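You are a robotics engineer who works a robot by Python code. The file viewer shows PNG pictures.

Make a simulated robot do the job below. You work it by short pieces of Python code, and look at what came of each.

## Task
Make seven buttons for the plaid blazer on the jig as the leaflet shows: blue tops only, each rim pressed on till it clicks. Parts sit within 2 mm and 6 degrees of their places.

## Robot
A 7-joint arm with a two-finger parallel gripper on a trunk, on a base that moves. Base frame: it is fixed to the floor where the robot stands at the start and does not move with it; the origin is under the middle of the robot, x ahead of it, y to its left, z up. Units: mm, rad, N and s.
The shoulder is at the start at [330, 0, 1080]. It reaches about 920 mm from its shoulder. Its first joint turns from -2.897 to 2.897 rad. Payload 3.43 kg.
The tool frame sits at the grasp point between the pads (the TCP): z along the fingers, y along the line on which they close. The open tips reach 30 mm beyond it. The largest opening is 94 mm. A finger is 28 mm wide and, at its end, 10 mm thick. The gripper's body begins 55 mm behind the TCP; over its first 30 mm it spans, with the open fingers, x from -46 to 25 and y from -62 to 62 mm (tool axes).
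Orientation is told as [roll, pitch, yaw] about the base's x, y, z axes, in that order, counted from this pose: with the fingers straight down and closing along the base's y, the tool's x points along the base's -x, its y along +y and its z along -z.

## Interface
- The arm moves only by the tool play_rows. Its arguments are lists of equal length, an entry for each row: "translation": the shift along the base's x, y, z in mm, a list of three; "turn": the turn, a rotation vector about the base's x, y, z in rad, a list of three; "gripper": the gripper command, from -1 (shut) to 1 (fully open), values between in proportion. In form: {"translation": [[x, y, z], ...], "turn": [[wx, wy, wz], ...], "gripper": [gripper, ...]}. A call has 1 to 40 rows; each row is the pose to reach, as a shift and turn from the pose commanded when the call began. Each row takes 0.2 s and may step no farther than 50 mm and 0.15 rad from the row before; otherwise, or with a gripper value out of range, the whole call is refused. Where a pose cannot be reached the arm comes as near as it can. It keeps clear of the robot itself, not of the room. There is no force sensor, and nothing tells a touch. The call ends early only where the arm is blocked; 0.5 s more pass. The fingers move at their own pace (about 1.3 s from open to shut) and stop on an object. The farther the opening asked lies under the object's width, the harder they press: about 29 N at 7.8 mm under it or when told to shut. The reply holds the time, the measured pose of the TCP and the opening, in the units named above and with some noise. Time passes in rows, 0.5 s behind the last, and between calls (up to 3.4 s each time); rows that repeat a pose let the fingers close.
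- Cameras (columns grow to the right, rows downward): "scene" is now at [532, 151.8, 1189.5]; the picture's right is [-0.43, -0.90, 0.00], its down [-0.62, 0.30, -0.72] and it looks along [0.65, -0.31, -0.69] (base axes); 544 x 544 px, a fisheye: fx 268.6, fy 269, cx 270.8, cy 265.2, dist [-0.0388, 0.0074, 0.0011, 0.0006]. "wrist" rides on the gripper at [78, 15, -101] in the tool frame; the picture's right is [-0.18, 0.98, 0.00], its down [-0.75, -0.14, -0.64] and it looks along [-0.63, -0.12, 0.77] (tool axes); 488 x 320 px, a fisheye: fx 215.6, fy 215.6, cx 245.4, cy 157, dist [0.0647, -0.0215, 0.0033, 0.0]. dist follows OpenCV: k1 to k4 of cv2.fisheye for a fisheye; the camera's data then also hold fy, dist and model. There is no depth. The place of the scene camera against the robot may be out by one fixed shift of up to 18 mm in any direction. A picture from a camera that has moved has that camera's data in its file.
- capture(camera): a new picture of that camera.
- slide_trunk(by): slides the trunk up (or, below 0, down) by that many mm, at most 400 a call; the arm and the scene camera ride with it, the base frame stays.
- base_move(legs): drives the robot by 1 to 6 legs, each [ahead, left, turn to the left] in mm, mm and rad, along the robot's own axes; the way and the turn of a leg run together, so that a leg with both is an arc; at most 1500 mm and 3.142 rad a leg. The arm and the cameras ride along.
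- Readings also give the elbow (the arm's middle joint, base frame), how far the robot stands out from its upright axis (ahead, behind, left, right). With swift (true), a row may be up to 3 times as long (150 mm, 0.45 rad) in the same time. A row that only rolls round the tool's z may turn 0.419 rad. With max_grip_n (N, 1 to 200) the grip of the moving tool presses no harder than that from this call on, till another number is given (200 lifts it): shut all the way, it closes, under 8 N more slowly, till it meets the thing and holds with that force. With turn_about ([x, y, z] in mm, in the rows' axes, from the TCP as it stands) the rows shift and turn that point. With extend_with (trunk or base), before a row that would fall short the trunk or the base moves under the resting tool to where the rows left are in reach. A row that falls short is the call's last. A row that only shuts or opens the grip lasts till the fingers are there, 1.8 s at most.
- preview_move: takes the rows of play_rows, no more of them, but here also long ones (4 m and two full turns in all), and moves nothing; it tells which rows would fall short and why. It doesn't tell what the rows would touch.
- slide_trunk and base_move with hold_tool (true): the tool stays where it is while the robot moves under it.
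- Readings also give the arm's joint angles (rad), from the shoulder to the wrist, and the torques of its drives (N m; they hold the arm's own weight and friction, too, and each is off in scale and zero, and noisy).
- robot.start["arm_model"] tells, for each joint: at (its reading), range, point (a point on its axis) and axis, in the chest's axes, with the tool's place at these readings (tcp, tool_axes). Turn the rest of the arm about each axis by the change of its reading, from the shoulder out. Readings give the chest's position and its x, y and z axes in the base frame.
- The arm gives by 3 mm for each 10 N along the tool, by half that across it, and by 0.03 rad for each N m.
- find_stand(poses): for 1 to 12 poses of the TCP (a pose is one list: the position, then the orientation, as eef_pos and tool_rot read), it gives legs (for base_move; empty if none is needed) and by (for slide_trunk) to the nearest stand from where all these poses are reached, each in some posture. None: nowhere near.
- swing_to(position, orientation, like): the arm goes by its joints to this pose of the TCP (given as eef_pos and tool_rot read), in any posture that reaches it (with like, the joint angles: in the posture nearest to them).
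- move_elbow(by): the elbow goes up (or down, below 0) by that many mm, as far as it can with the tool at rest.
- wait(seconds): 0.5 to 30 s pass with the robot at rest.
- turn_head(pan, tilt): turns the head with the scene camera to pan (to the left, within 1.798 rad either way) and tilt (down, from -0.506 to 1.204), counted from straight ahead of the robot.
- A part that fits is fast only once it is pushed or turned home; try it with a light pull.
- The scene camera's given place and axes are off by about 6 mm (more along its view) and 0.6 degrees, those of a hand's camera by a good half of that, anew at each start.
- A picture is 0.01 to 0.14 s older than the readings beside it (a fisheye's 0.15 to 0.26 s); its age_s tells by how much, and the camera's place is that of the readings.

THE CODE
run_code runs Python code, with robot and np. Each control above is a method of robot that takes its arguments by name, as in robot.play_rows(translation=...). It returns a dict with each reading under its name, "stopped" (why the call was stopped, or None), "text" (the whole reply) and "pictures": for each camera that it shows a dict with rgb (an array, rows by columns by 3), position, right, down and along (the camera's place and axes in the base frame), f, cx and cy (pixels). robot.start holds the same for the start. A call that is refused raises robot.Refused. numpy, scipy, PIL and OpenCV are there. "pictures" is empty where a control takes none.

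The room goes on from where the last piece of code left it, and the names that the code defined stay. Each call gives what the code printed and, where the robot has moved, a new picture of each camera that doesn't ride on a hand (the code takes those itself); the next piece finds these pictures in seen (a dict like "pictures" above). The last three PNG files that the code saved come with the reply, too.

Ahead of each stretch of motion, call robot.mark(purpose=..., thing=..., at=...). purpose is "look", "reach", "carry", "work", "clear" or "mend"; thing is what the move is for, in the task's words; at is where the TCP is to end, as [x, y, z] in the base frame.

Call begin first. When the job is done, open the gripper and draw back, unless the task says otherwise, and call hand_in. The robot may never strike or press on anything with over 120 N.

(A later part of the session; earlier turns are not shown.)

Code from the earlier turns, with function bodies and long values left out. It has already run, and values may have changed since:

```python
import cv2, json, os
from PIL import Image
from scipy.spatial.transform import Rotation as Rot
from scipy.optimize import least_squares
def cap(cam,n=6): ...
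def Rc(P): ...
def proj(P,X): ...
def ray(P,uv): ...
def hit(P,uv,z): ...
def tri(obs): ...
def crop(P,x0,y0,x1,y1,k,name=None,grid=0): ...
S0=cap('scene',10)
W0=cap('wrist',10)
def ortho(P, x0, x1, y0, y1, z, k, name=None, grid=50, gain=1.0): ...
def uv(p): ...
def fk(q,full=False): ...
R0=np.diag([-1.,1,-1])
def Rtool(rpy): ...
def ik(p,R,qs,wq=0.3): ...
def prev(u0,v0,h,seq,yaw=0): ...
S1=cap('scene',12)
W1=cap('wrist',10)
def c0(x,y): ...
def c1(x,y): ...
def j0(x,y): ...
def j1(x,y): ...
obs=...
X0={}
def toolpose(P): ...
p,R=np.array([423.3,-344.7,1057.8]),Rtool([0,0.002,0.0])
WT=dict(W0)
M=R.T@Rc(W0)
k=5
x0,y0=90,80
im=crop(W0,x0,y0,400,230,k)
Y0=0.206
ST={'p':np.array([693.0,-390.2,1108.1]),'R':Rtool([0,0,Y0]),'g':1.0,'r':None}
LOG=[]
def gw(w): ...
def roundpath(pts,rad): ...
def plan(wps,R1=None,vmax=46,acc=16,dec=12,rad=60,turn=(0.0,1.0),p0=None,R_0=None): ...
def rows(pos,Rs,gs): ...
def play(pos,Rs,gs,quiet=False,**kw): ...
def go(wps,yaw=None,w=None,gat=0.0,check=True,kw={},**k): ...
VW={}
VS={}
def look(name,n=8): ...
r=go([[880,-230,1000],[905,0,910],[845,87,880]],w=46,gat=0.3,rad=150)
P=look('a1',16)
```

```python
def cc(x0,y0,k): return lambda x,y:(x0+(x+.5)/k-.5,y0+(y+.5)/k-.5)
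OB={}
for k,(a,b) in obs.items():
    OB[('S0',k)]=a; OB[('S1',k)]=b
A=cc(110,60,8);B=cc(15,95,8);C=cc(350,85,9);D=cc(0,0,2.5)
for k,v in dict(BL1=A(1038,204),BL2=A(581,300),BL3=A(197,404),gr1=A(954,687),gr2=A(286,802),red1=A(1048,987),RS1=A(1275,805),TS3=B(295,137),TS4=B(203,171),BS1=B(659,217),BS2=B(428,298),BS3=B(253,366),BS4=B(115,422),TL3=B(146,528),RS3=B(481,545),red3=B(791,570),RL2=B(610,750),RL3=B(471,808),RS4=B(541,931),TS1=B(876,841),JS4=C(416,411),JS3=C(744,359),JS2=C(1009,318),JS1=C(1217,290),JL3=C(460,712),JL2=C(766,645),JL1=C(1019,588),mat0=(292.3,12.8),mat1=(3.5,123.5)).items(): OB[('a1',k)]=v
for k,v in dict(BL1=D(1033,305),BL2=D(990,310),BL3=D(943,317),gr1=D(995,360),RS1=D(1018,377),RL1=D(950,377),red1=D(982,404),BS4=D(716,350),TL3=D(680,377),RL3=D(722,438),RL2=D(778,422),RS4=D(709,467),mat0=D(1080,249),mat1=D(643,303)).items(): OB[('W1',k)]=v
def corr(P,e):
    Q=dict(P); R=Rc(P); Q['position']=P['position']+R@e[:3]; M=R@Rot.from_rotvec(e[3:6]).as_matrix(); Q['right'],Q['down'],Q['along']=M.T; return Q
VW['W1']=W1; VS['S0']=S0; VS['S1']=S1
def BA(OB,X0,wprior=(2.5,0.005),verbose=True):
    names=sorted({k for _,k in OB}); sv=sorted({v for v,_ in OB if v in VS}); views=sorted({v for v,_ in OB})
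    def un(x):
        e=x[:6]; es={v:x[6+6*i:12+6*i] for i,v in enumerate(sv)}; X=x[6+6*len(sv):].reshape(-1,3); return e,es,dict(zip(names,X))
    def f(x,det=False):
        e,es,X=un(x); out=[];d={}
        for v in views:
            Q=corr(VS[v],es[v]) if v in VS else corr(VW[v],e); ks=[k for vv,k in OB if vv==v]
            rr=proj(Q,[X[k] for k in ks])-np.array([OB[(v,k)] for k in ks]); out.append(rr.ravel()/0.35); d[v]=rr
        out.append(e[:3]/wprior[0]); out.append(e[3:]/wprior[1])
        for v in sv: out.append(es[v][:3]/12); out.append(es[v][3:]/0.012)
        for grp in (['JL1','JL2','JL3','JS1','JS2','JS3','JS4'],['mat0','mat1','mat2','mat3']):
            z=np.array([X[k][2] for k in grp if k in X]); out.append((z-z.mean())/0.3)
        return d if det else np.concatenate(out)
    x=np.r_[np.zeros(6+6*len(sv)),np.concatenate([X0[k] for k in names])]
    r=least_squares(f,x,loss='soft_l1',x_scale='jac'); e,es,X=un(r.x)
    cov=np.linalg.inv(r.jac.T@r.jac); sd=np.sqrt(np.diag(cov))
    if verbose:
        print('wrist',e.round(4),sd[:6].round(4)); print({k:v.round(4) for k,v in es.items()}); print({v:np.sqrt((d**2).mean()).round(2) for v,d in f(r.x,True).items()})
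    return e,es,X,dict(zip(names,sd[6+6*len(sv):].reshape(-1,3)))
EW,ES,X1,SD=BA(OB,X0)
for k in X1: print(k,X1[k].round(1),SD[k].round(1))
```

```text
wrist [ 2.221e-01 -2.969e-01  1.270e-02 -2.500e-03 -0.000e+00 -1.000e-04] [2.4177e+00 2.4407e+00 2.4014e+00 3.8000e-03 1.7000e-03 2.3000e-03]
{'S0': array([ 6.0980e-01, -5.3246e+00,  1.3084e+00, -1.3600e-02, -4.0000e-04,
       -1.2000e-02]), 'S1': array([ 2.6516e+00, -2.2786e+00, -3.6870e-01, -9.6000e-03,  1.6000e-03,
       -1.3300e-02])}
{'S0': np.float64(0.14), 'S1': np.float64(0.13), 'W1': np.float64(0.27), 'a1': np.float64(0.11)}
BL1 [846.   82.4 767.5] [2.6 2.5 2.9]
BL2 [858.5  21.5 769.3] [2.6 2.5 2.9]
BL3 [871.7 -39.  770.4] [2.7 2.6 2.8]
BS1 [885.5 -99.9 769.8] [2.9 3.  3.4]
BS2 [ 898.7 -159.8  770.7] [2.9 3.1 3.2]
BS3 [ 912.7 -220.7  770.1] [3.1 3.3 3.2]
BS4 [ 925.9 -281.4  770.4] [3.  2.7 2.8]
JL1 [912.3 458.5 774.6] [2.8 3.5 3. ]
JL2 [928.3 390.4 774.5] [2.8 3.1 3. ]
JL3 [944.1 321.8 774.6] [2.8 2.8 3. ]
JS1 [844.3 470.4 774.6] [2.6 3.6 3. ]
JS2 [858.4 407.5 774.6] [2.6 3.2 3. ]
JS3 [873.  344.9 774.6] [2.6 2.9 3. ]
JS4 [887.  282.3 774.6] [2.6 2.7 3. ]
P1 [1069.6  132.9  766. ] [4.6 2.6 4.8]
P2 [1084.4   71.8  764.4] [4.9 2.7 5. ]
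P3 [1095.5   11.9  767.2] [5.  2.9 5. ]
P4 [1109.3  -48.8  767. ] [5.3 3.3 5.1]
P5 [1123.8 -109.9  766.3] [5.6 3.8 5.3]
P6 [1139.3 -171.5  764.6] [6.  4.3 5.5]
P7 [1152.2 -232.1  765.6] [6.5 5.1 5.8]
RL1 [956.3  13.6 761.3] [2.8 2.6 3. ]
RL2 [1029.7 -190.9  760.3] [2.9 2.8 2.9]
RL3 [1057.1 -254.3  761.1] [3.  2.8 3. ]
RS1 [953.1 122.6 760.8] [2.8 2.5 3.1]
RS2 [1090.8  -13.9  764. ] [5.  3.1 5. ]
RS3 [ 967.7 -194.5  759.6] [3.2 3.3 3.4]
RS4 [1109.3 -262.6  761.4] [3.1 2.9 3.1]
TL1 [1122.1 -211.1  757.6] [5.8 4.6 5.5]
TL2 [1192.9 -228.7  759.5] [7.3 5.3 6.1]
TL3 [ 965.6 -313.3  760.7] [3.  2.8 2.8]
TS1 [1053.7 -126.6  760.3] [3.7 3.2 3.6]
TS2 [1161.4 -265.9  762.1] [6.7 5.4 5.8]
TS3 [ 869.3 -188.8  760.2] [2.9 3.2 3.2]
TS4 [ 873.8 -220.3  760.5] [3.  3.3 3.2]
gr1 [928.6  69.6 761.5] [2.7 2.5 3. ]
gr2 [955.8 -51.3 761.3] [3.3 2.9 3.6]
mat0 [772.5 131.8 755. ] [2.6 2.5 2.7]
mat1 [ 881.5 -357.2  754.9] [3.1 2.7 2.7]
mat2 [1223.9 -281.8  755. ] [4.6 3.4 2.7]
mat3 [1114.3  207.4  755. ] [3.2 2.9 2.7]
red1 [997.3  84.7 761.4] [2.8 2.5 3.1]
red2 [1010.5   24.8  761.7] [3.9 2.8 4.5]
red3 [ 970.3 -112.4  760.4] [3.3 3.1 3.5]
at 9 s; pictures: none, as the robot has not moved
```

```python
from scipy.ndimage import map_coordinates, gaussian_filter
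def samp(img,uv):
    sh=uv.shape[:-1]; u=uv.reshape(-1,2)
    if img.ndim==2: return map_coordinates(img,[u[:,1],u[:,0]],order=3,mode='nearest').reshape(sh)
    return np.stack([map_coordinates(img[...,c],[u[:,1],u[:,0]],order=3,mode='nearest') for c in range(img.shape[2])],-1).reshape(sh+(-1,))
def edgesearch(img,pts,nrm,rng=3,sign=0):
    t=np.arange(-rng-1,rng+1.01,.125); uv=pts[:,None,:]+t[None,:,None]*nrm[:,None,:]; v=samp(img,uv)
    g=(v[:,8:]-v[:,:-8]); tt=t[4:-4]
    g=np.linalg.norm(g,axis=-1) if g.ndim==3 else (np.abs(g) if sign==0 else g*sign)
    g=np.where(np.abs(tt)[None]<=rng,g,-1e3); i=g.argmax(1); gm=g.max(1)
    off=[]
    for j in range(len(pts)):
        m=(g[j]>0.7*gm[j])&(np.abs(tt-tt[i[j]])<1.6); wv=(g[j]-0.7*gm[j])*m
        off.append((wv*tt).sum()/wv.sum() if wv.sum()>0 else 0)
    off=np.array(off)
    return pts+off[:,None]*nrm,gm,off
def normals(uv):
    d=np.gradient(uv,axis=0); d/=np.linalg.norm(d,axis=1)[:,None]; return np.stack([d[:,1],-d[:,0]],1)
# nominal camera in the tool frame
CT=np.array([77.1,15.5,-100.1]); CR=Rot.from_matrix([Rtool([0,0,0.206]).T@Rc(W1),Rtool([0,0.002,0]).T@Rc(W0),Rtool([-0.002,0,0.204]).T@Rc(VW['a1'])]).mean().as_matrix()
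WT=dict(W0); WT['position']=CT; WT['right'],WT['down'],WT['along']=CR.T
def fedges(w,d=0,hw=14):
    E=[]
    for s in (1,-1):
        y=s*(w/2+d); t=np.linspace(0,1,10)[:,None]
        E.append(np.array([11,y,30])*(1-t)+np.array([-10,y,30])*t)
        E.append(np.array([-hw,y,25])*(1-t)+np.array([-hw,y,15])*t)
        E.append(np.array([hw,y+s*1.5,30])*(1-t)+np.array([hw,y+s*5,30])*t)
    return E
FV=[(W0,94),(W1,94),(VW['a1'],46)]
def fitf(FV,e0,free_d=True):
    x=np.r_[e0[:3],0,14]
    for it in range(3):
        meas=[]
        for P,w in FV:
            img=P['rgbf']; Q=corr(WT,np.r_[x[:3],e0[3:]])
            for j,E in enumerate(fedges(w,x[3],x[4])):
                uv=proj(Q,E); n=normals(uv); m,g,o=edgesearch(img,uv,n,3 if it==0 else 1.5); meas.append((w,j,m,n,g))
        def f(x):
            Q=corr(WT,np.r_[x[:3],e0[3:]]); out=[]
            for w,j,m,n,g in meas: out.append(((proj(Q,fedges(w,x[3],x[4])[j])-m)*n).sum(1)*(g>6)/0.6)
            return np.concatenate(out+[[x[3]/(2 if free_d else .01),(x[4]-14)/(1 if free_d else .01)]])
        r=least_squares(f,x,loss='soft_l1'); x=r.x
    print(x.round(2),np.sqrt(np.diag(np.linalg.inv(r.jac.T@r.jac))).round(2),'tool pos',(CT+CR@x[:3]).round(2)); print((r.fun[:-2].reshape(-1,6,10).mean(2)*.6).round(2))
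    return x
xa=fitf(FV,EW); xb=fitf(FV,EW,False)
ims=[]
for P,w in FV[1:]:
    k=6;x0,y0=150,85; im=crop(P,x0,y0,330,170,k); Q=corr(WT,np.r_[xa[:3],EW[3:]])
    for E in fedges(w,xa[3],xa[4]):
        for u in proj(Q,E): cv2.circle(im,(int((u[0]-x0+.5)*k),int((u[1]-y0+.5)*k)),1,(255,0,0),-1)
    ims.append(im)
Image.fromarray(np.vstack(ims)).save('a.png')
```

```text
[ 1.22 -0.87  1.99  0.12 13.52] [0.05 0.16 0.75 0.21 0.13] tool pos [ 76.27  16.59 -98.01]
[[ 0.03 -0.43  0.25 -0.44 -0.54 -0.09]
 [-0.14 -0.3  -1.08 -0.01 -0.07  0.21]
 [ 0.28  1.11  0.24  0.54  0.37 -0.25]]
[ 1.24 -1.37  2.7   0.   14.  ] [0.06 0.09 0.22 0.01 0.01] tool pos [ 76.2   16.59 -97.15]
[[ 0.14 -0.63  0.42 -0.79 -0.07 -0.24]
 [-0.03 -0.65 -0.98 -0.37  0.39  0.07]
 [ 0.2   0.99  0.42  0.33  0.58 -0.41]]
at 9 s; pictures: a.png
```

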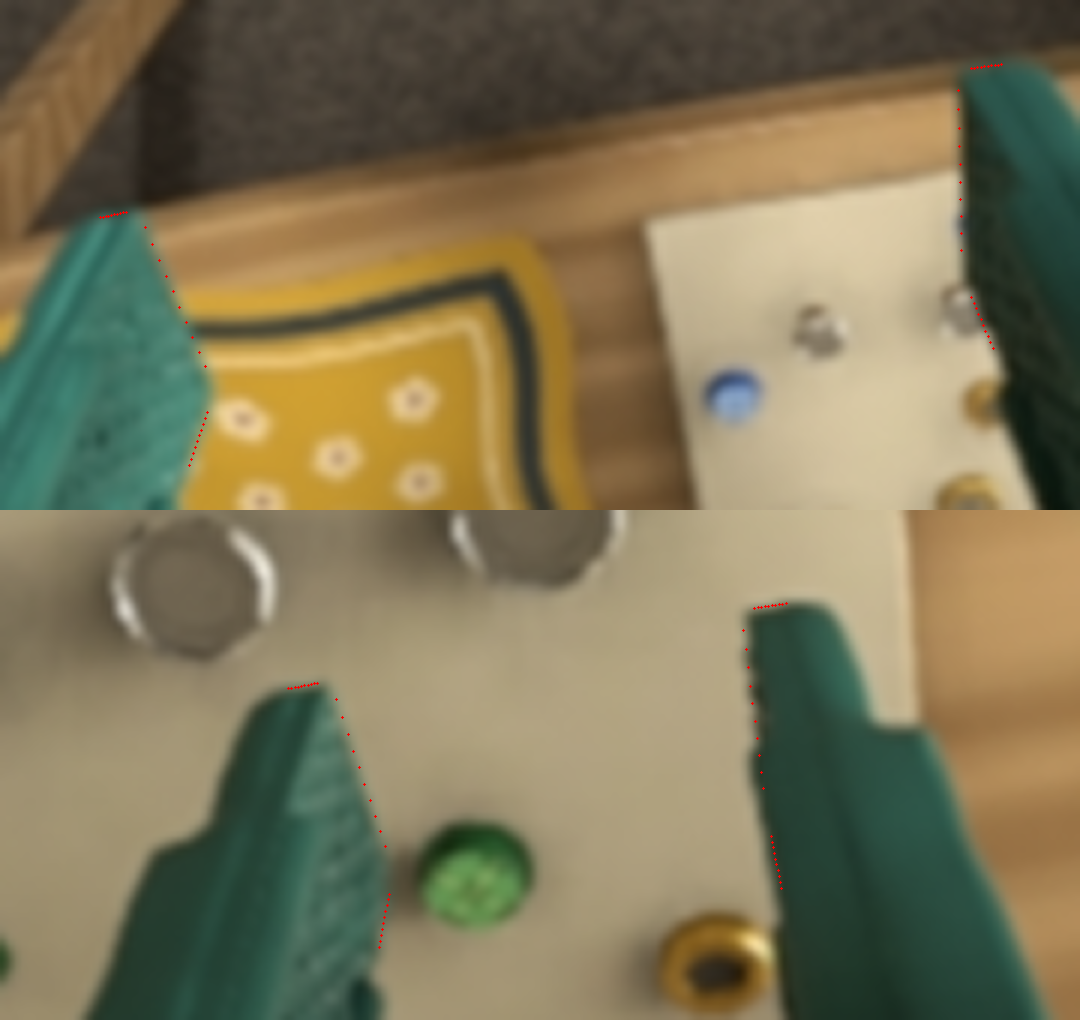

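```python
EW=np.r_[xa[:3],EW[3:]]
def toolp(P):
    R=Rc(P)@CR.T; return P['position']-R@CT,R
def rpy(R): return Rot.from_matrix(R@R0.T).as_euler('xyz')
def info(P):
    p,R=toolp(P); print('tool',p.round(2),'-cmd',(p-P['cmd'][0]).round(2),'rpy',rpy(R).round(4))
info(VW['a1'])
r=go([[847.5,83,822]])
P=look('a2',12); info(P); crop(P,0,0,488,320,3,'a.png',20); crop(P,190,75,300,165,12,'b.png',10);
```

```text
tool [843.41  87.73 878.67] -cmd [-1.59  0.73 -1.33] rpy [-0.0033  0.001   0.2044]
t 10.0 n 5 cmd [847.5  83.  822. ] err [-0.5 -0.2 -0.8] rot [-0.002, 0.002, 0.204] w 46.0 elb [855.1, -251.7, 1101.6] q [ 0.81  1.53 -1.94  2.46  1.25 -1.38  1.69] ch 1130.6
tool [846.88  83.94 820.85] -cmd [-0.62  0.94 -1.15] rpy [-0.0038  0.0014  0.204 ]
at 10 s; pictures: scene, a.png, b.png
```

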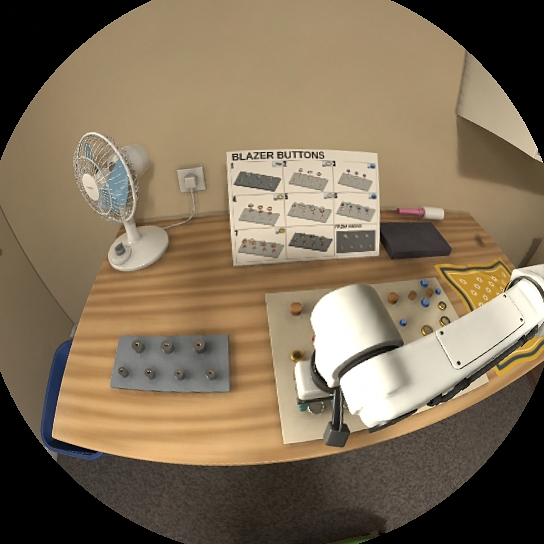

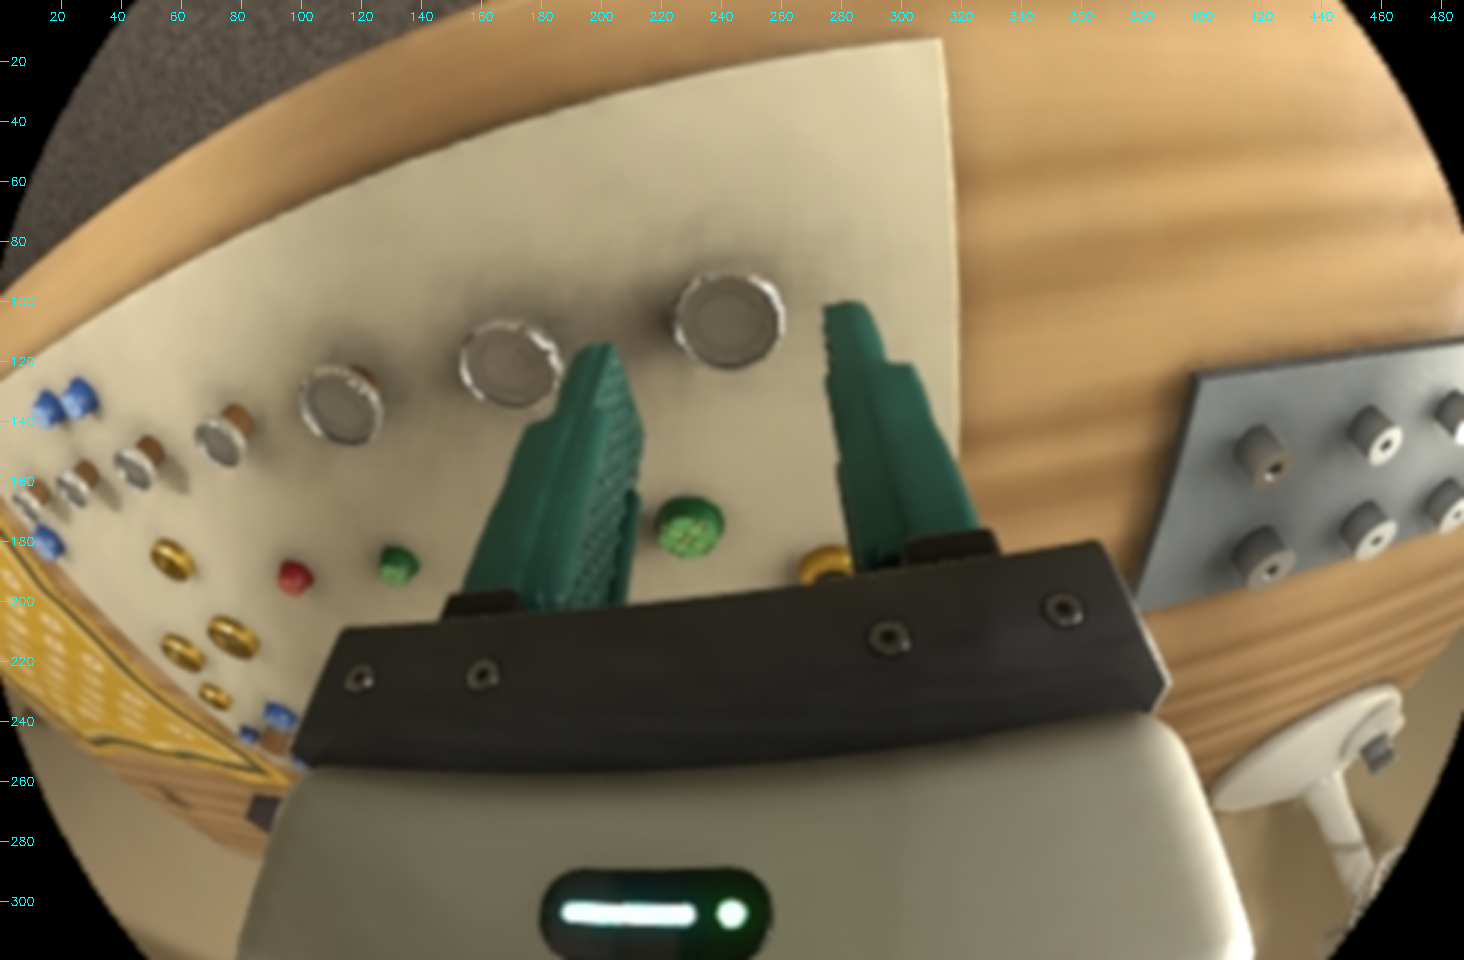

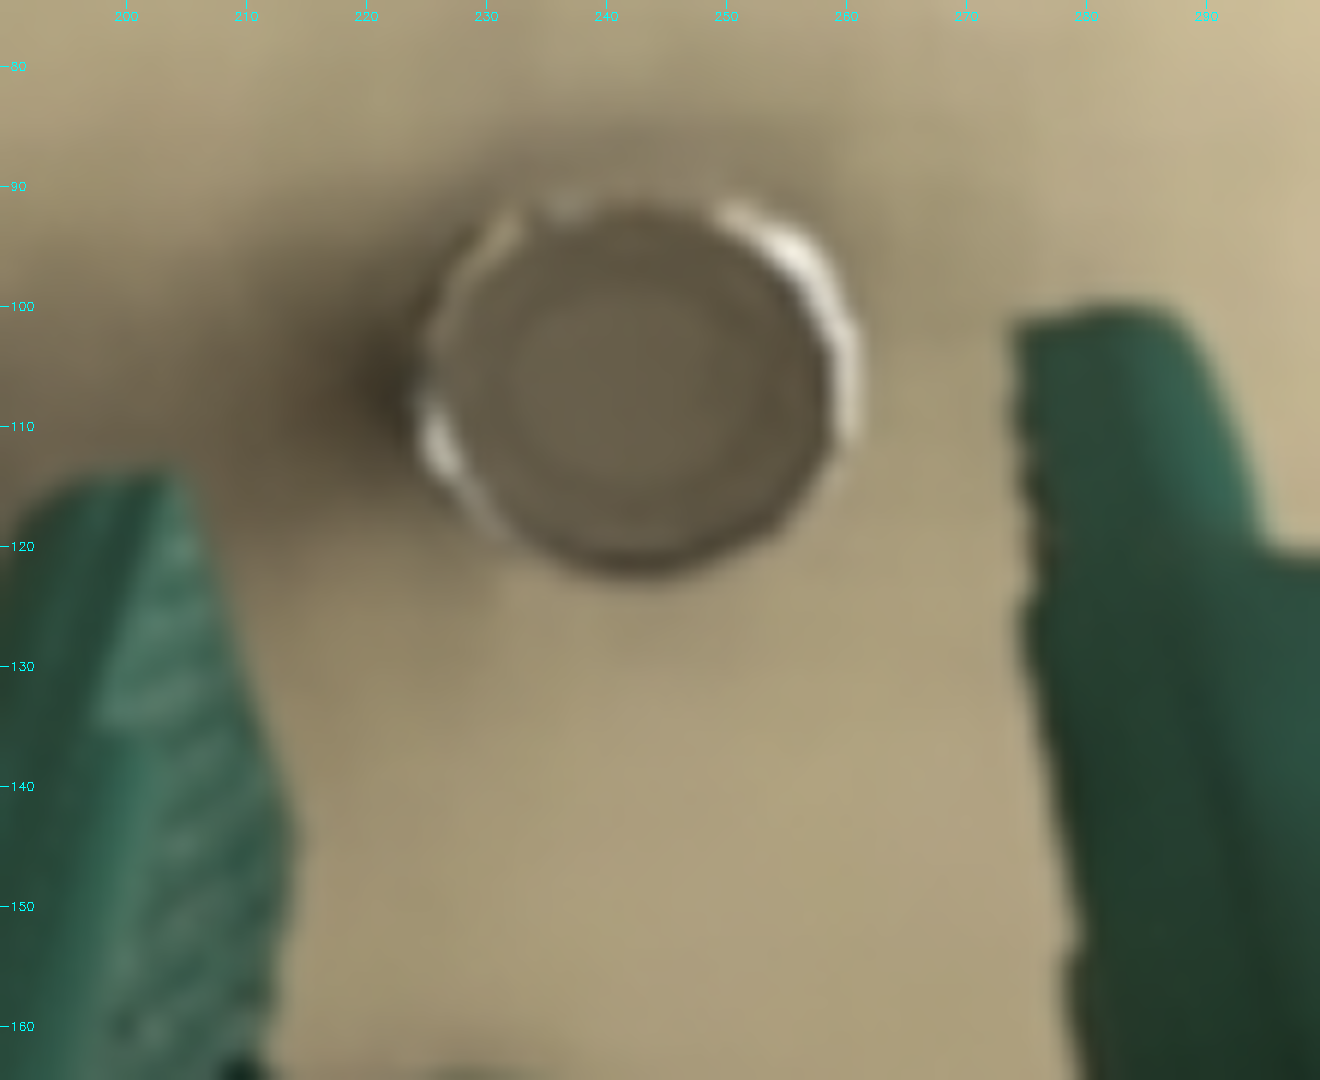

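```python
def Wc(P): return corr(P,EW)
def circ(c,r,n=48,a0=0,a1=2*np.pi,R=None):
    a=np.linspace(a0,a1,n,endpoint=(a1-a0)<6.28); p=np.stack([r*np.cos(a),r*np.sin(a),0*a],1)
    return np.array(c)+(p if R is None else p@R.T)
def zoom(P,X,half=26,k=12,curves=[],Q=None,name=None,gain=1.0,text=None):
    Q=Wc(P) if Q is None else Q
    u=proj(Q,X)[0]; x0=int(round(u[0]))-half; y0=int(round(u[1]))-half
    img=cv2.copyMakeBorder(np.clip(P['rgbf']*gain,0,255),100,100,100,100,cv2.BORDER_CONSTANT)
    im=np.clip(cv2.resize(img[y0+100:y0+100+2*half,x0+100:x0+100+2*half],None,fx=k,fy=k,interpolation=cv2.INTER_CUBIC),0,255).astype(np.uint8)
    cols=[(255,0,0),(0,255,0),(0,255,255),(255,0,255),(255,255,0),(255,255,255)]
    for i,cv in enumerate(curves):
        cv=np.array(cv); uu=cv if cv.shape[1]==2 else proj(Q,cv)
        for u in uu: cv2.circle(im,(int((u[0]-x0+.5)*k),int((u[1]-y0+.5)*k)),1,cols[i%6],-1)
    if text: cv2.putText(im,text,(5,18),0,.6,(255,255,0),2)
    if name: Image.fromarray(im).save(name)
    return im
def sheet(ims,nc,name):
    h=max(i.shape[0] for i in ims); w=max(i.shape[1] for i in ims); nr=(len(ims)+nc-1)//nc; o=np.zeros((nr*h,nc*w,3),np.uint8)
    for i,im in enumerate(ims): o[(i//nc)*h:(i//nc)*h+im.shape[0],(i%nc)*w:(i%nc)*w+im.shape[1]]=im
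    Image.fromarray(o).save(name)
A=cc(190,75,12); D=cc(0,0,3)
for k,v in dict(BL1=A(640,388),BL2=D(510,364),BL3=D(341,405),BS1=D(220,443),BS2=D(135,469),BS3=D(73,490),gr1=D(689,527),gr2=D(398,566),red3=D(295,578),RS3=D(172,560),RL2=D(233,637),RL3=D(184,653),JS4=D(1272,468),JS3=D(1385,445),JL3=D(1271,570),JL2=D(1376,540),mat0=D(942,38)).items(): OB[('a2',k)]=v
def BA2(OB,X0,eprior,sprior,verbose=True):
    global VW
    names=sorted({k for _,k in OB}); sv=sorted({v for v,_ in OB if v in VS}); views=sorted({v for v,_ in OB})
    def un(x):
        e=x[:6]; es={v:x[6+6*i:12+6*i] for i,v in enumerate(sv)}; X=x[6+6*len(sv):].reshape(-1,3); return e,es,dict(zip(names,X))
    def f(x,det=False):
        e,es,X=un(x); out=[];d={}
        for v in views:
            Q=corr(VS[v],es[v]) if v in VS else corr(VW[v],e); ks=[k for vv,k in OB if vv==v]
            rr=proj(Q,[X[k] for k in ks])-np.array([OB[(v,k)] for k in ks]); out.append(rr.ravel()/0.3); d[v]=rr
        out.append((e-eprior)/sprior)
        for v in sv: out.append(es[v][:3]/12); out.append(es[v][3:]/0.012)
        for grp in (['JL1','JL2','JL3','JS1','JS2','JS3','JS4'],['mat0','mat1','mat2','mat3']):
            z=np.array([X[k][2] for k in grp if k in X]); out.append((z-z.mean())/0.3)
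        return d if det else np.concatenate(out)
    x=np.r_[eprior,np.zeros(6*len(sv)),np.concatenate([X0[k] for k in names])]
    r=least_squares(f,x,loss='soft_l1',x_scale='jac'); e,es,X=un(r.x)
    sd=np.sqrt(np.diag(np.linalg.inv(r.jac.T@r.jac)))
    if verbose:
        print('wrist',np.round(e,4).tolist(),sd[:6].round(4).tolist()); print({v:float(np.sqrt((d**2).mean()).round(2)) for v,d in f(r.x,True).items()})
    return e,es,X,dict(zip(names,sd[6+6*len(sv):].reshape(-1,3)))
np.set_printoptions(suppress=True,linewidth=200)
e2,ES,X1,SD=BA2(OB,X1,EW,np.array([.1,.2,.3,.005,.005,.005]))
EW[3:]=e2[3:]; xa=fitf(FV,EW); EW[:3]=xa[:3]
e2,ES,X1,SD=BA2(OB,X1,EW,np.array([.1,.2,.3,.005,.005,.005])); EW=e2.copy()
for k in X1:
    if k[0] in 'BJm': print(k,X1[k].round(1),SD[k].round(1))
ims=[]
for v in ['a1','a2']:
    for k,rr in [('BL1',14),('BL3',14),('BS1',10.5),('BS2',10.5)]:
        c=X1[k]; ims.append(zoom(VW[v],c,22,9,[circ(c+[0,0,2],rr,24),circ(c-[0,0,2],rr,24),circ([c[0],c[1],X1['mat0'][2]],7,24)]))
sheet(ims,4,'a.png')
```

```text
wrist [1.2216, -0.8781, 1.9942, 0.0062, -0.0018, 0.0047] [0.1, 0.2, 0.2998, 0.0022, 0.0012, 0.0015]
{'S0': 0.16, 'S1': 0.14, 'W1': 0.29, 'a1': 0.16, 'a2': 0.2}
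[ 1.43  0.53  1.91  0.19 13.5 ] [0.05 0.17 0.75 0.21 0.12] tool pos [ 75.23  16.6  -98.97]
[[-0.14 -0.3   0.8  -0.53 -0.41  0.23]
 [-0.31 -0.08 -0.76 -0.12  0.07  0.53]
 [ 0.21  1.16  0.59  0.44  0.38 -0.12]]
wrist [1.4276, 0.5217, 1.9126, 0.0072, -0.002, 0.0054] [0.1, 0.2, 0.2998, 0.002, 0.0012, 0.0014]
{'S0': 0.16, 'S1': 0.14, 'W1': 0.3, 'a1': 0.16, 'a2': 0.2}
BL1 [846.3  83.8 764.7] [0.8 0.4 1.3]
BL2 [858.3  22.4 766.2] [0.7 0.6 1. ]
BL3 [871.2 -38.5 766.8] [0.8 0.8 1. ]
BS1 [884.6 -99.2 767.1] [1.  1.3 1.3]
BS2 [ 897.7 -159.8  767.1] [1.  1.3 1.1]
BS3 [ 910.8 -220.1  767.4] [1.1 1.5 1.1]
BS4 [ 923.8 -281.1  767. ] [1.  1.  0.9]
JL1 [915.8 463.5 770.6] [0.9 1.7 1. ]
JL2 [931.2 394.3 770.5] [0.9 1.4 0.9]
JL3 [946.5 324.7 770.6] [0.9 1.  0.9]
JS1 [847.3 476.5 770.7] [0.7 1.8 1. ]
JS2 [861.2 412.4 770.7] [0.8 1.4 1. ]
JS3 [875.2 348.9 770.6] [0.7 1.1 0.9]
JS4 [888.9 285.2 770.5] [0.7 0.9 0.9]
mat0 [772.3 134.  752.3] [0.4 0.4 0.9]
mat1 [ 878.6 -356.6  752.2] [1.2 1.  0.8]
mat2 [1217.4 -279.   752.3] [2.7 2.  0.9]
mat3 [1113.7  208.4  752.2] [1.6 1.3 0.9]
at 10 s; pictures: a.png
```

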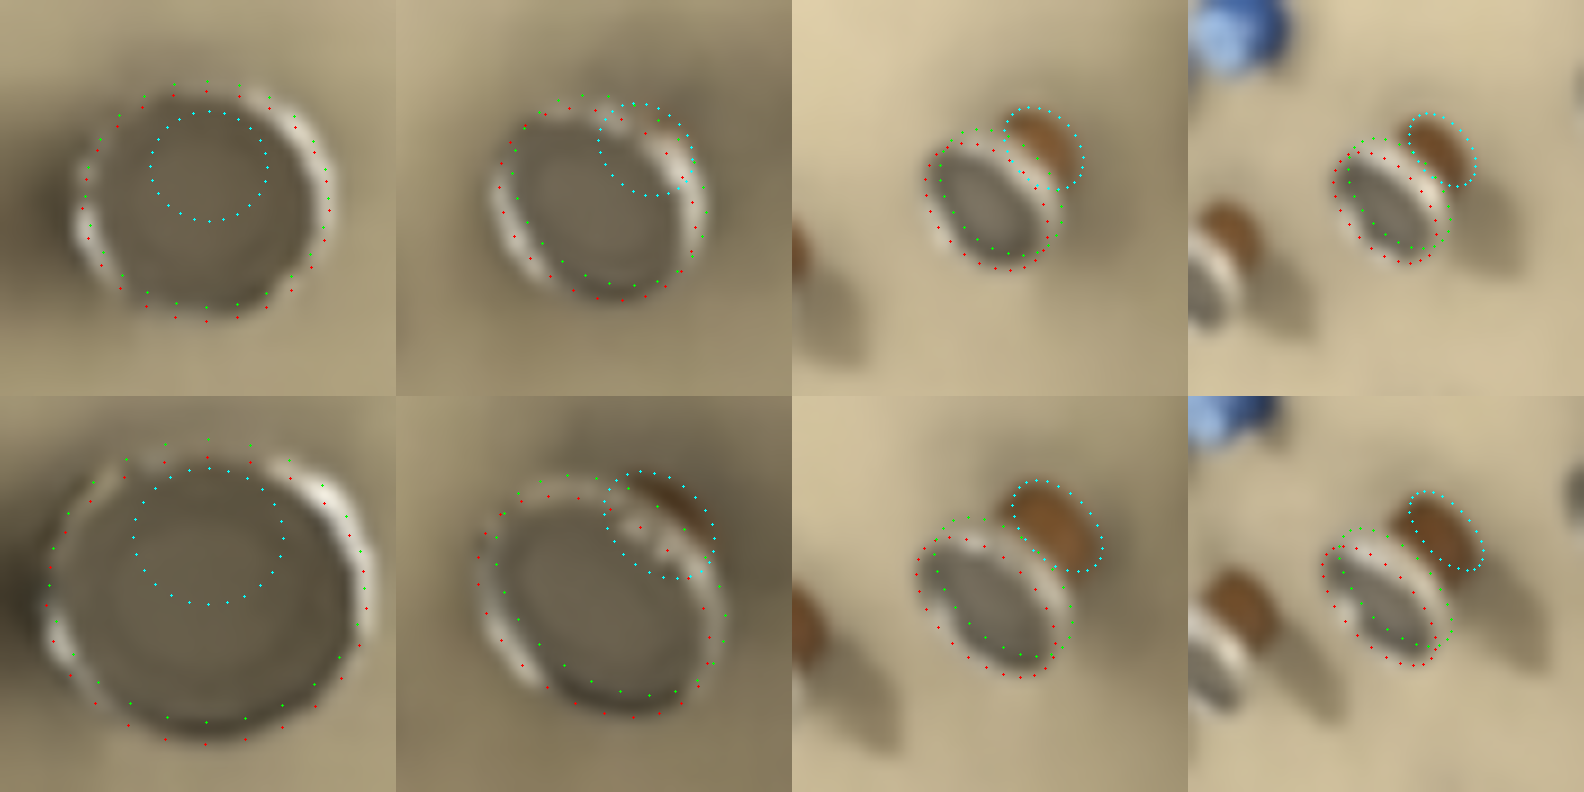

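```python
def err(P):
    p,R=toolp(P); return p+R@[0,0,27]-(P['cmd'][0]+[0,0,-27])
e=err(VW['a2']); print(e)
tg=np.array([845.4,83.9,792.3])
r=go([tg-e],dec=8)
P=look('a3',12); info(P); print(err(P))
c=np.array([845.3,83.9,768.5])
sheet([zoom(P,c,50,8,[circ(c,14.2),circ(c-[0,0,4],14.2)]),zoom(P,c,50,8)],2,'a.png')
crop(P,0,0,488,320,3,'b.png',20);
```

```text
[-0.63704406  0.83499993 -1.14923409]
t 11.1 n 4 cmd [846.   83.1 793.4] err [ 0.5  0.9 -1.5] rot [-0.003, 0.002, 0.204] w 46.0 elb [853.8, -252.0, 1081.9] q [ 0.8   1.48 -2.01  2.43  1.18 -1.36  1.69] ch 1130.6
tool [847.08  83.05 793.93] -cmd [ 1.04 -0.02  0.48] rpy [-0.0059  0.0008  0.2052]
[ 1.05011875 -0.17743922  0.47852159]
at 11 s; pictures: scene, a.png, b.png
```

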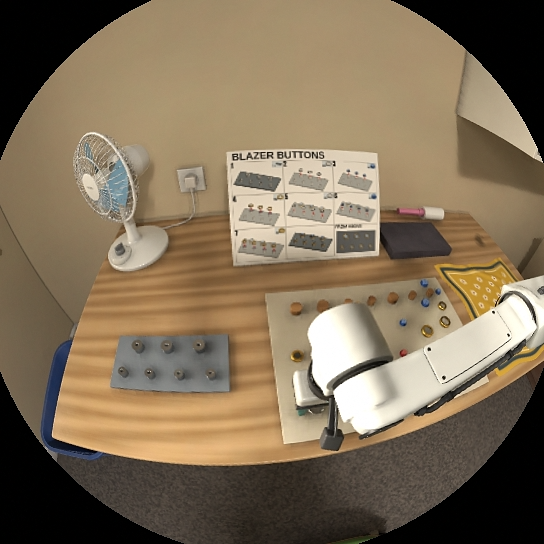

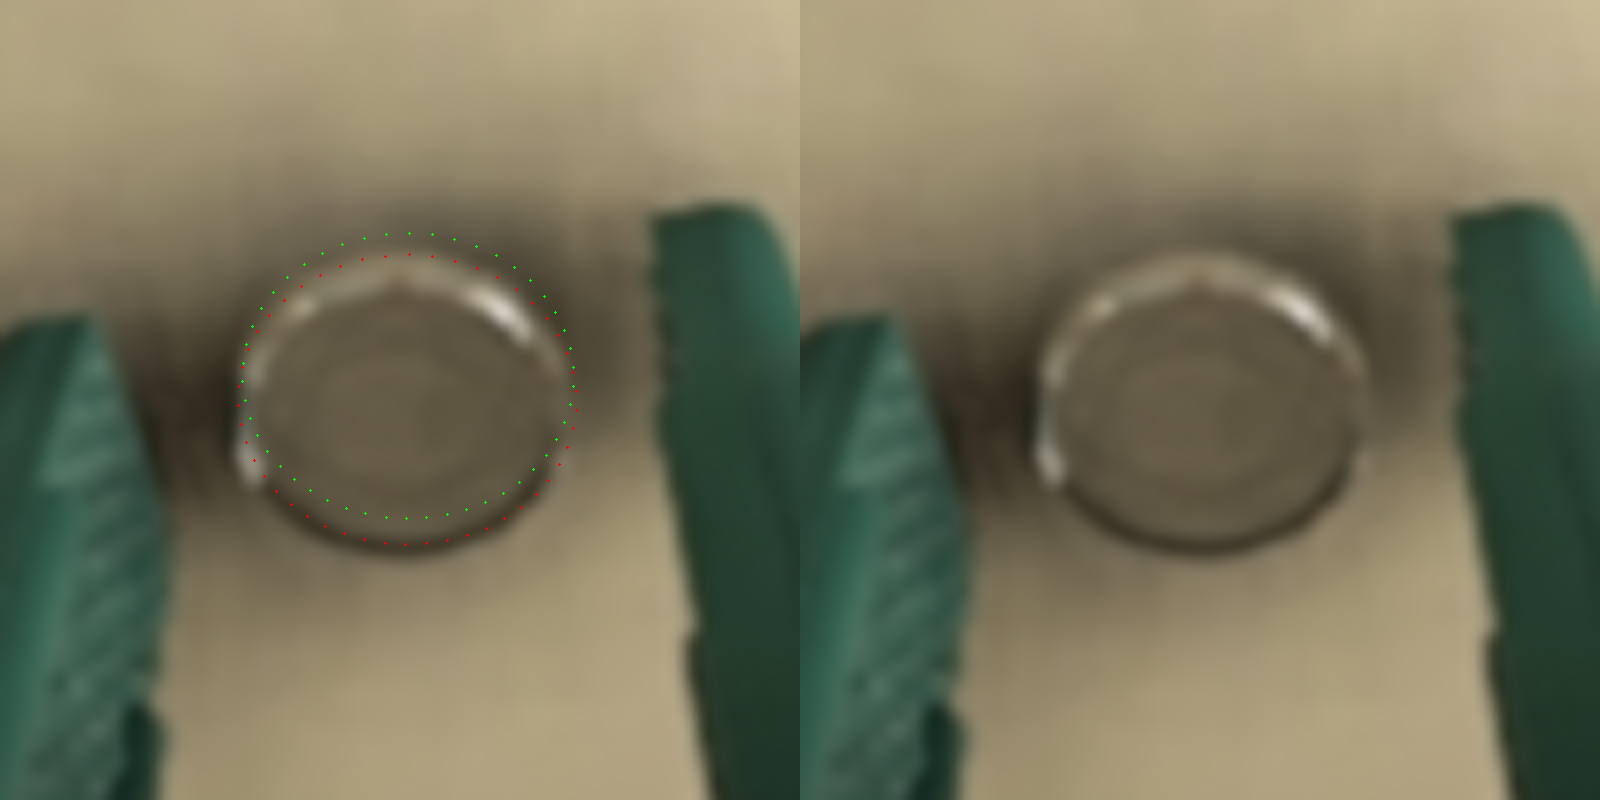

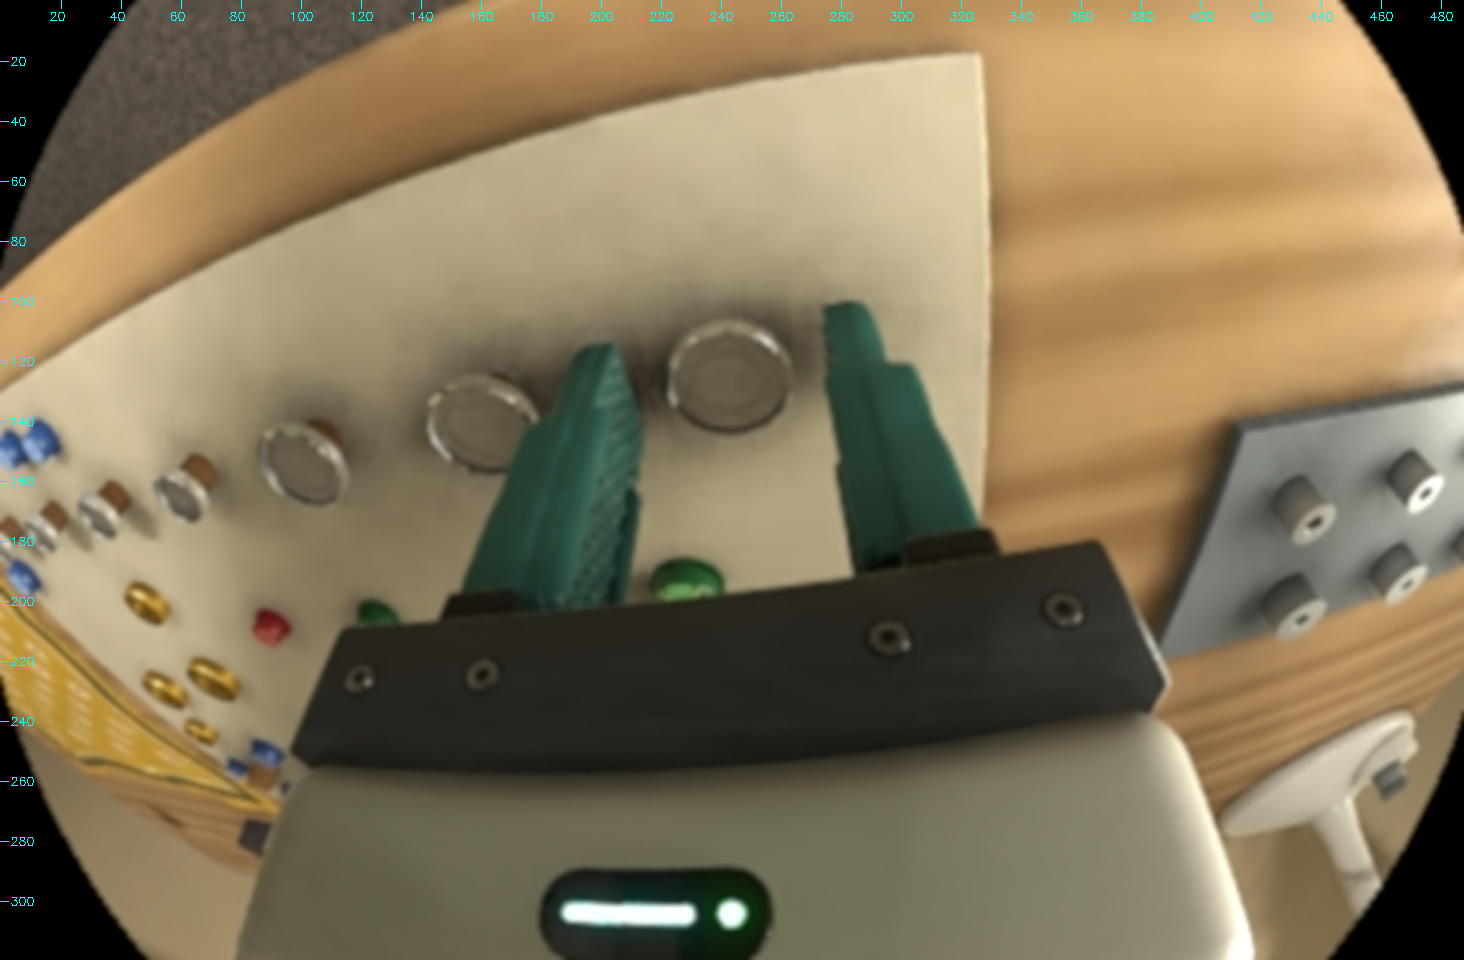

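```python
print(VW['a3']['poss'].tolist()); print(VW['a2']['poss'].tolist())
old=VW['a3']
P=look('a3b',12); print(P['poss'].tolist(),P['age_s']); info(P)
print(np.abs(P['rgbf']-old['rgbf']).mean())
print(seen.keys(), {k:v for k,v in seen['scene'].items() if k!='rgb'})
for L in LOG:
    r=L[2]; q=np.array(r['joint angles']); p,R=fk(q); Cx=np.array(r['chest axes']).T
    print(L[0].round(1),r['eef_pos'],(Cx@p+r['chest position']).round(1),rpy(Cx@R).round(4),r['tool_rot'],r['chest position'],r['joint torques'])
print(open('now.json').read()[:1500])
```

```text
[[768.4, 83.1, 894.0], [768.4, 83.1, 894.0], [768.4, 83.1, 894.0], [768.4, 83.1, 894.0], [768.4, 83.1, 894.0], [768.4, 83.1, 894.0], [768.4, 83.1, 894.0], [768.4, 83.1, 894.0], [768.4, 83.1, 894.0], [768.4, 83.1, 894.0], [768.4, 83.1, 894.0], [768.4, 83.1, 894.0]]
[[768.3, 83.9, 921.0], [768.3, 83.9, 921.0], [768.3, 83.9, 921.0], [768.3, 83.9, 921.0], [768.3, 83.9, 921.0], [768.3, 83.9, 921.0], [768.3, 83.9, 921.0], [768.3, 83.9, 921.0], [768.3, 83.9, 921.0], [768.3, 83.9, 921.0], [768.3, 83.9, 921.0], [768.3, 83.9, 921.0]]
[[768.4, 83.1, 894.0], [768.4, 83.1, 894.0], [768.4, 83.1, 894.0], [768.4, 83.1, 894.0], [768.4, 83.1, 894.0], [768.4, 83.1, 894.0], [768.4, 83.1, 894.0], [768.4, 83.1, 894.0], [768.4, 83.1, 894.0], [768.4, 83.1, 894.0], [768.4, 83.1, 894.0], [768.4, 83.1, 894.0]] 0.195
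tool [847.08  83.05 793.93] -cmd [ 1.04 -0.02  0.48] rpy [-0.0059  0.0008  0.2052]
2.7344599
dict_keys(['scene']) {'position': array([ 699.7,  153.1, 1241.2]), 'right': array([ 0.1068, -0.9943,  0.    ]), 'down': array([-0.6774, -0.0728, -0.732 ]), 'along': array([ 0.7278,  0.0782, -0.6813]), 'f': 268.6, 'cx': 270.8, 'cy': 265.2, 'fy': 269.0, 'dist': array([-0.0388,  0.0074,  0.0011,  0.0006]), 'model': 'fisheye', 'age_s': 0.237}
[845.  87. 880.] [843.2, 87.5, 879.2] [844.4  88.3 879.7] [-0.0018  0.0006  0.2025] [-0.002, 0.0, 0.204] [530.7, -71.0, 1128.9] [0.58, 17.73, 12.94, 2.09, -0.82, -0.09, 0.07]
[847.5  83.  822. ] [847.0, 82.8, 821.2] [847.1  82.6 821.7] [-0.0034 -0.0008  0.2034] [-0.002, 0.002, 0.204] [529.3, -71.9, 1130.6] [0.99, 17.67, 12.65, 4.42, -0.91, -0.08, 0.15]
[846.   83.1 793.4] [846.5, 84.0, 791.9] [845.6  82.6 793.5] [-0.004   0.0015  0.2046] [-0.003, 0.002, 0.204] [529.4, -71.8, 1130.6] [1.22, 17.84, 12.43, 5.03, -0.91, -0.05, 0.15]
{"scene": "pics/170_scene"}
at 11 s; pictures: none, as the robot has not moved
```

```python
a=VW['a3']['rgbf']; b=VW['a3b']['rgbf']; print(a.mean((0,1)),b.mean((0,1)))
d=np.clip(128+8*(a*(b.mean()/a.mean())-b),0,255).astype(np.uint8); crop(d,0,0,488,320,2,'a.png')
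ps=[robot.capture(camera='wrist')['pictures']['wrist'] for i in range(6)]
print([(p['age_s'],p['rgb'].mean().round(2)) for p in ps], np.std(ps[0]['rgb'].astype(float)-ps[1]['rgb']))
P=VW['a3b']; Q=corr(WT,EW)
c=np.array([0.5,0.3,24.0])
sheet([zoom(P,c,50,8,[circ(c,14.2),circ(c+[0,0,4],14.2)],Q=Q),zoom(P,c,50,8,Q=Q)],2,'b.png')
```

```text
[131.74658  116.965485  88.44414 ] [128.59544 114.1404   86.23653]
[(0.195, np.float64(114.75)), (0.195, np.float64(112.08)), (0.195, np.float64(106.9)), (0.195, np.float64(98.36)), (0.195, np.float64(115.07)), (0.195, np.float64(109.22))] 1.665892776658828
at 11 s; pictures: a.png, b.png
```

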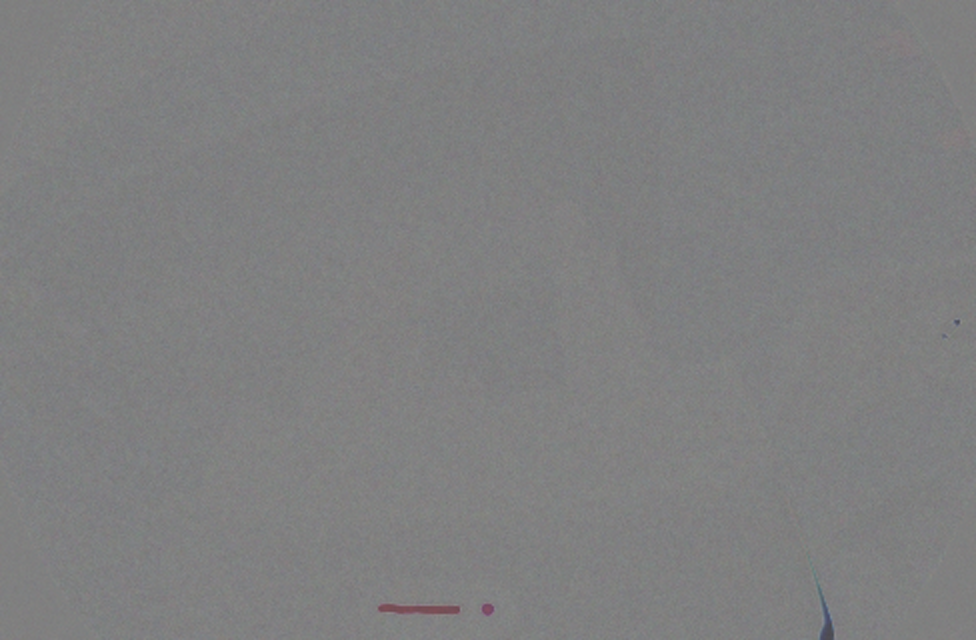

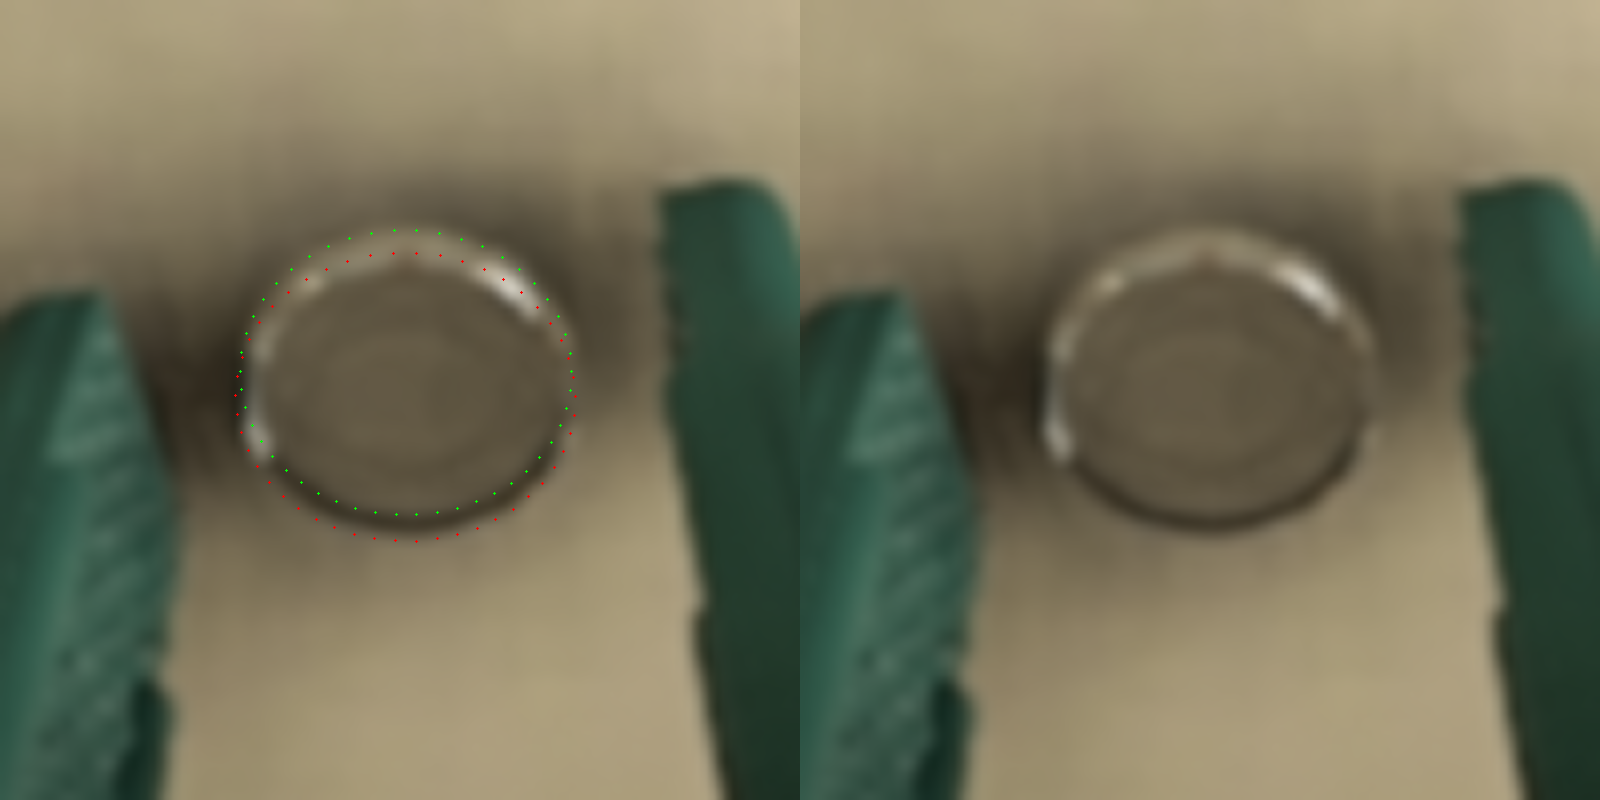

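```python
def grip(w=0,**kw):
    return play([ST['p'].copy()],[ST['R']],[gw(w)],**kw)
r=grip(0,max_grip_n=12)
P=look('a4',6); info(P); print(r['joint torques'])
QT=corr(WT,EW)
c=np.array([0.7,0,24.0])
sheet([zoom(P,c,50,8,[circ(c,14.0),circ(c+[0,0,4],14.0)],Q=QT),zoom(P,c,50,8,Q=QT)],2,'b.png')
```

```text
t 12.9 n 1 cmd [846.   83.1 793.4] err [ 0.5  1.1 -1.8] rot [-0.002, 0.002, 0.204] w 27.5 elb [853.8, -252.0, 1081.9] q [ 0.8   1.48 -2.01  2.43  1.18 -1.36  1.69] ch 1130.6
tool [846.98  83.26 793.55] -cmd [0.94 0.2  0.1 ] rpy [-0.0055  0.0018  0.2052]
[0.34, 18.05, 12.33, 4.53, -0.83, -0.16, 0.17]
at 13 s; pictures: scene, b.png
```

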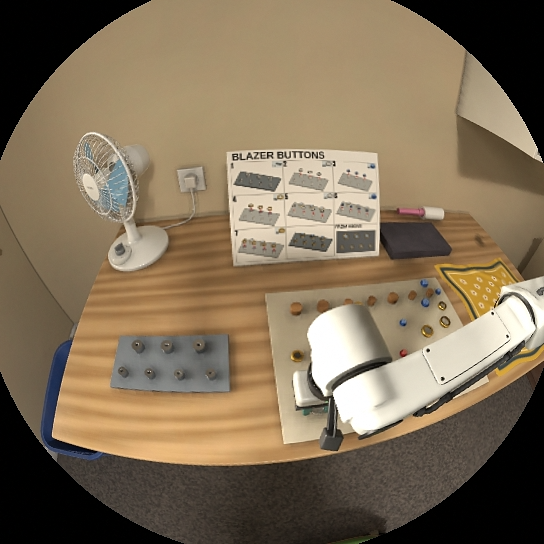

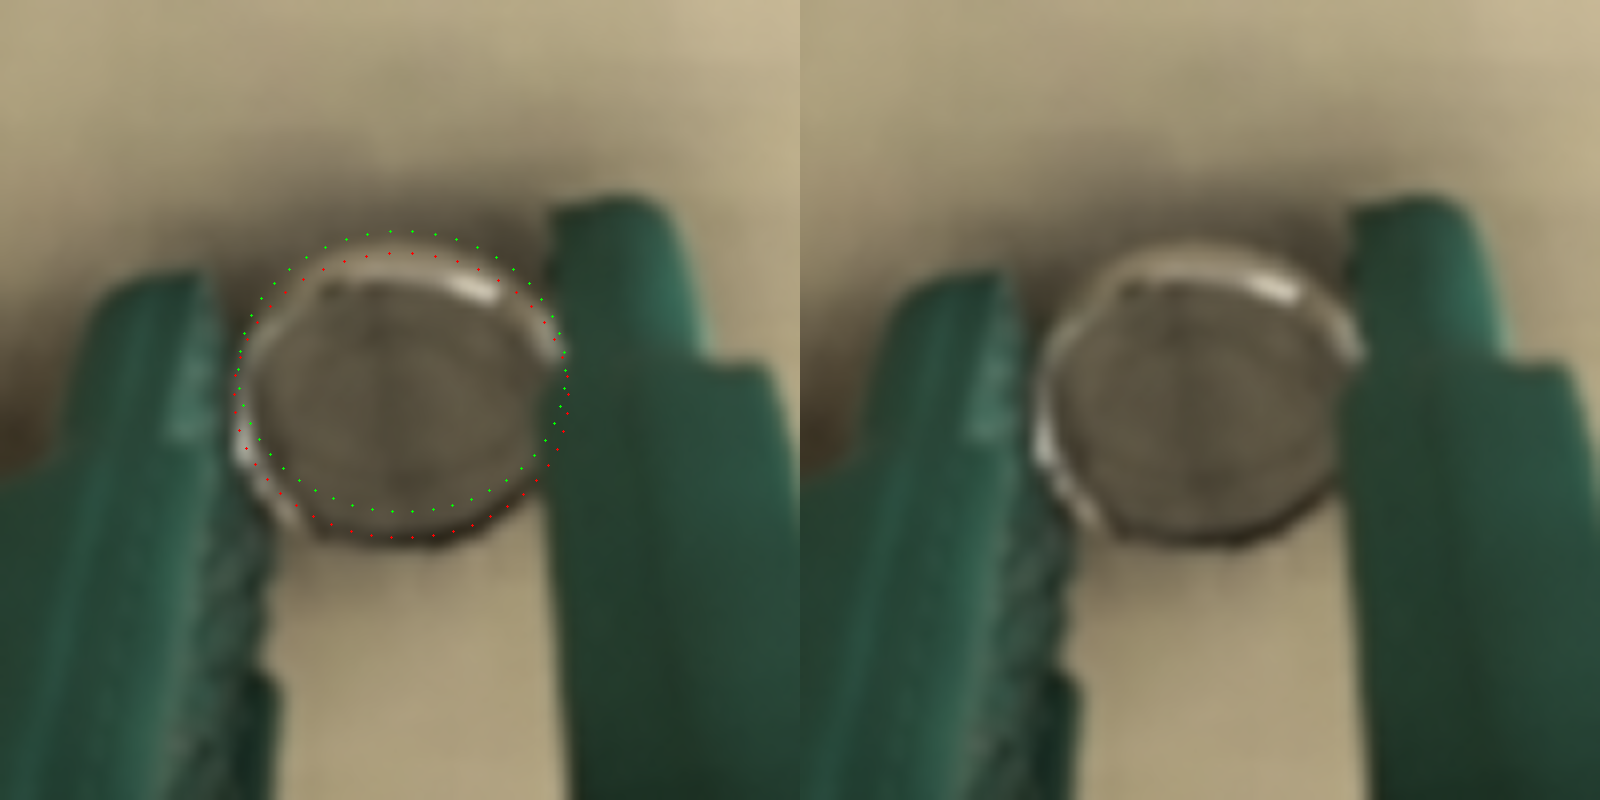

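```python
robot.mark(purpose='carry',thing='first large back to the jig',at=[915,463,800])
p=ST['p'].copy()
r=go([p+[0,0,55],[915,463,850],[915,463,840]],rad=[38,8],acc=12,dec=8)
P=look('b1',6); info(P)
crop(P,0,0,488,320,3,'a.png',20)
c=np.array([0.7,0,24.0])
sheet([zoom(P,c,50,8,[circ(c,14.0),circ(c+[0,0,4],14.0)],Q=QT),zoom(P,c,50,8,Q=QT)],2,'b.png')
```

```text
t 16.3 n 15 cmd [915. 463. 840.] err [-0.1 -0.3  0.6] rot [-0.002, 0.002, 0.204] w 27.5 elb [842.1, 128.3, 1093.2] q [-0.27  1.48 -1.68  1.17  1.52 -1.44  1.45] ch 1133.0
tool [915.67 463.71 840.22] -cmd [0.67 0.71 0.22] rpy [-0.0015  0.      0.2042]
at 16 s; pictures: scene, a.png, b.png
```

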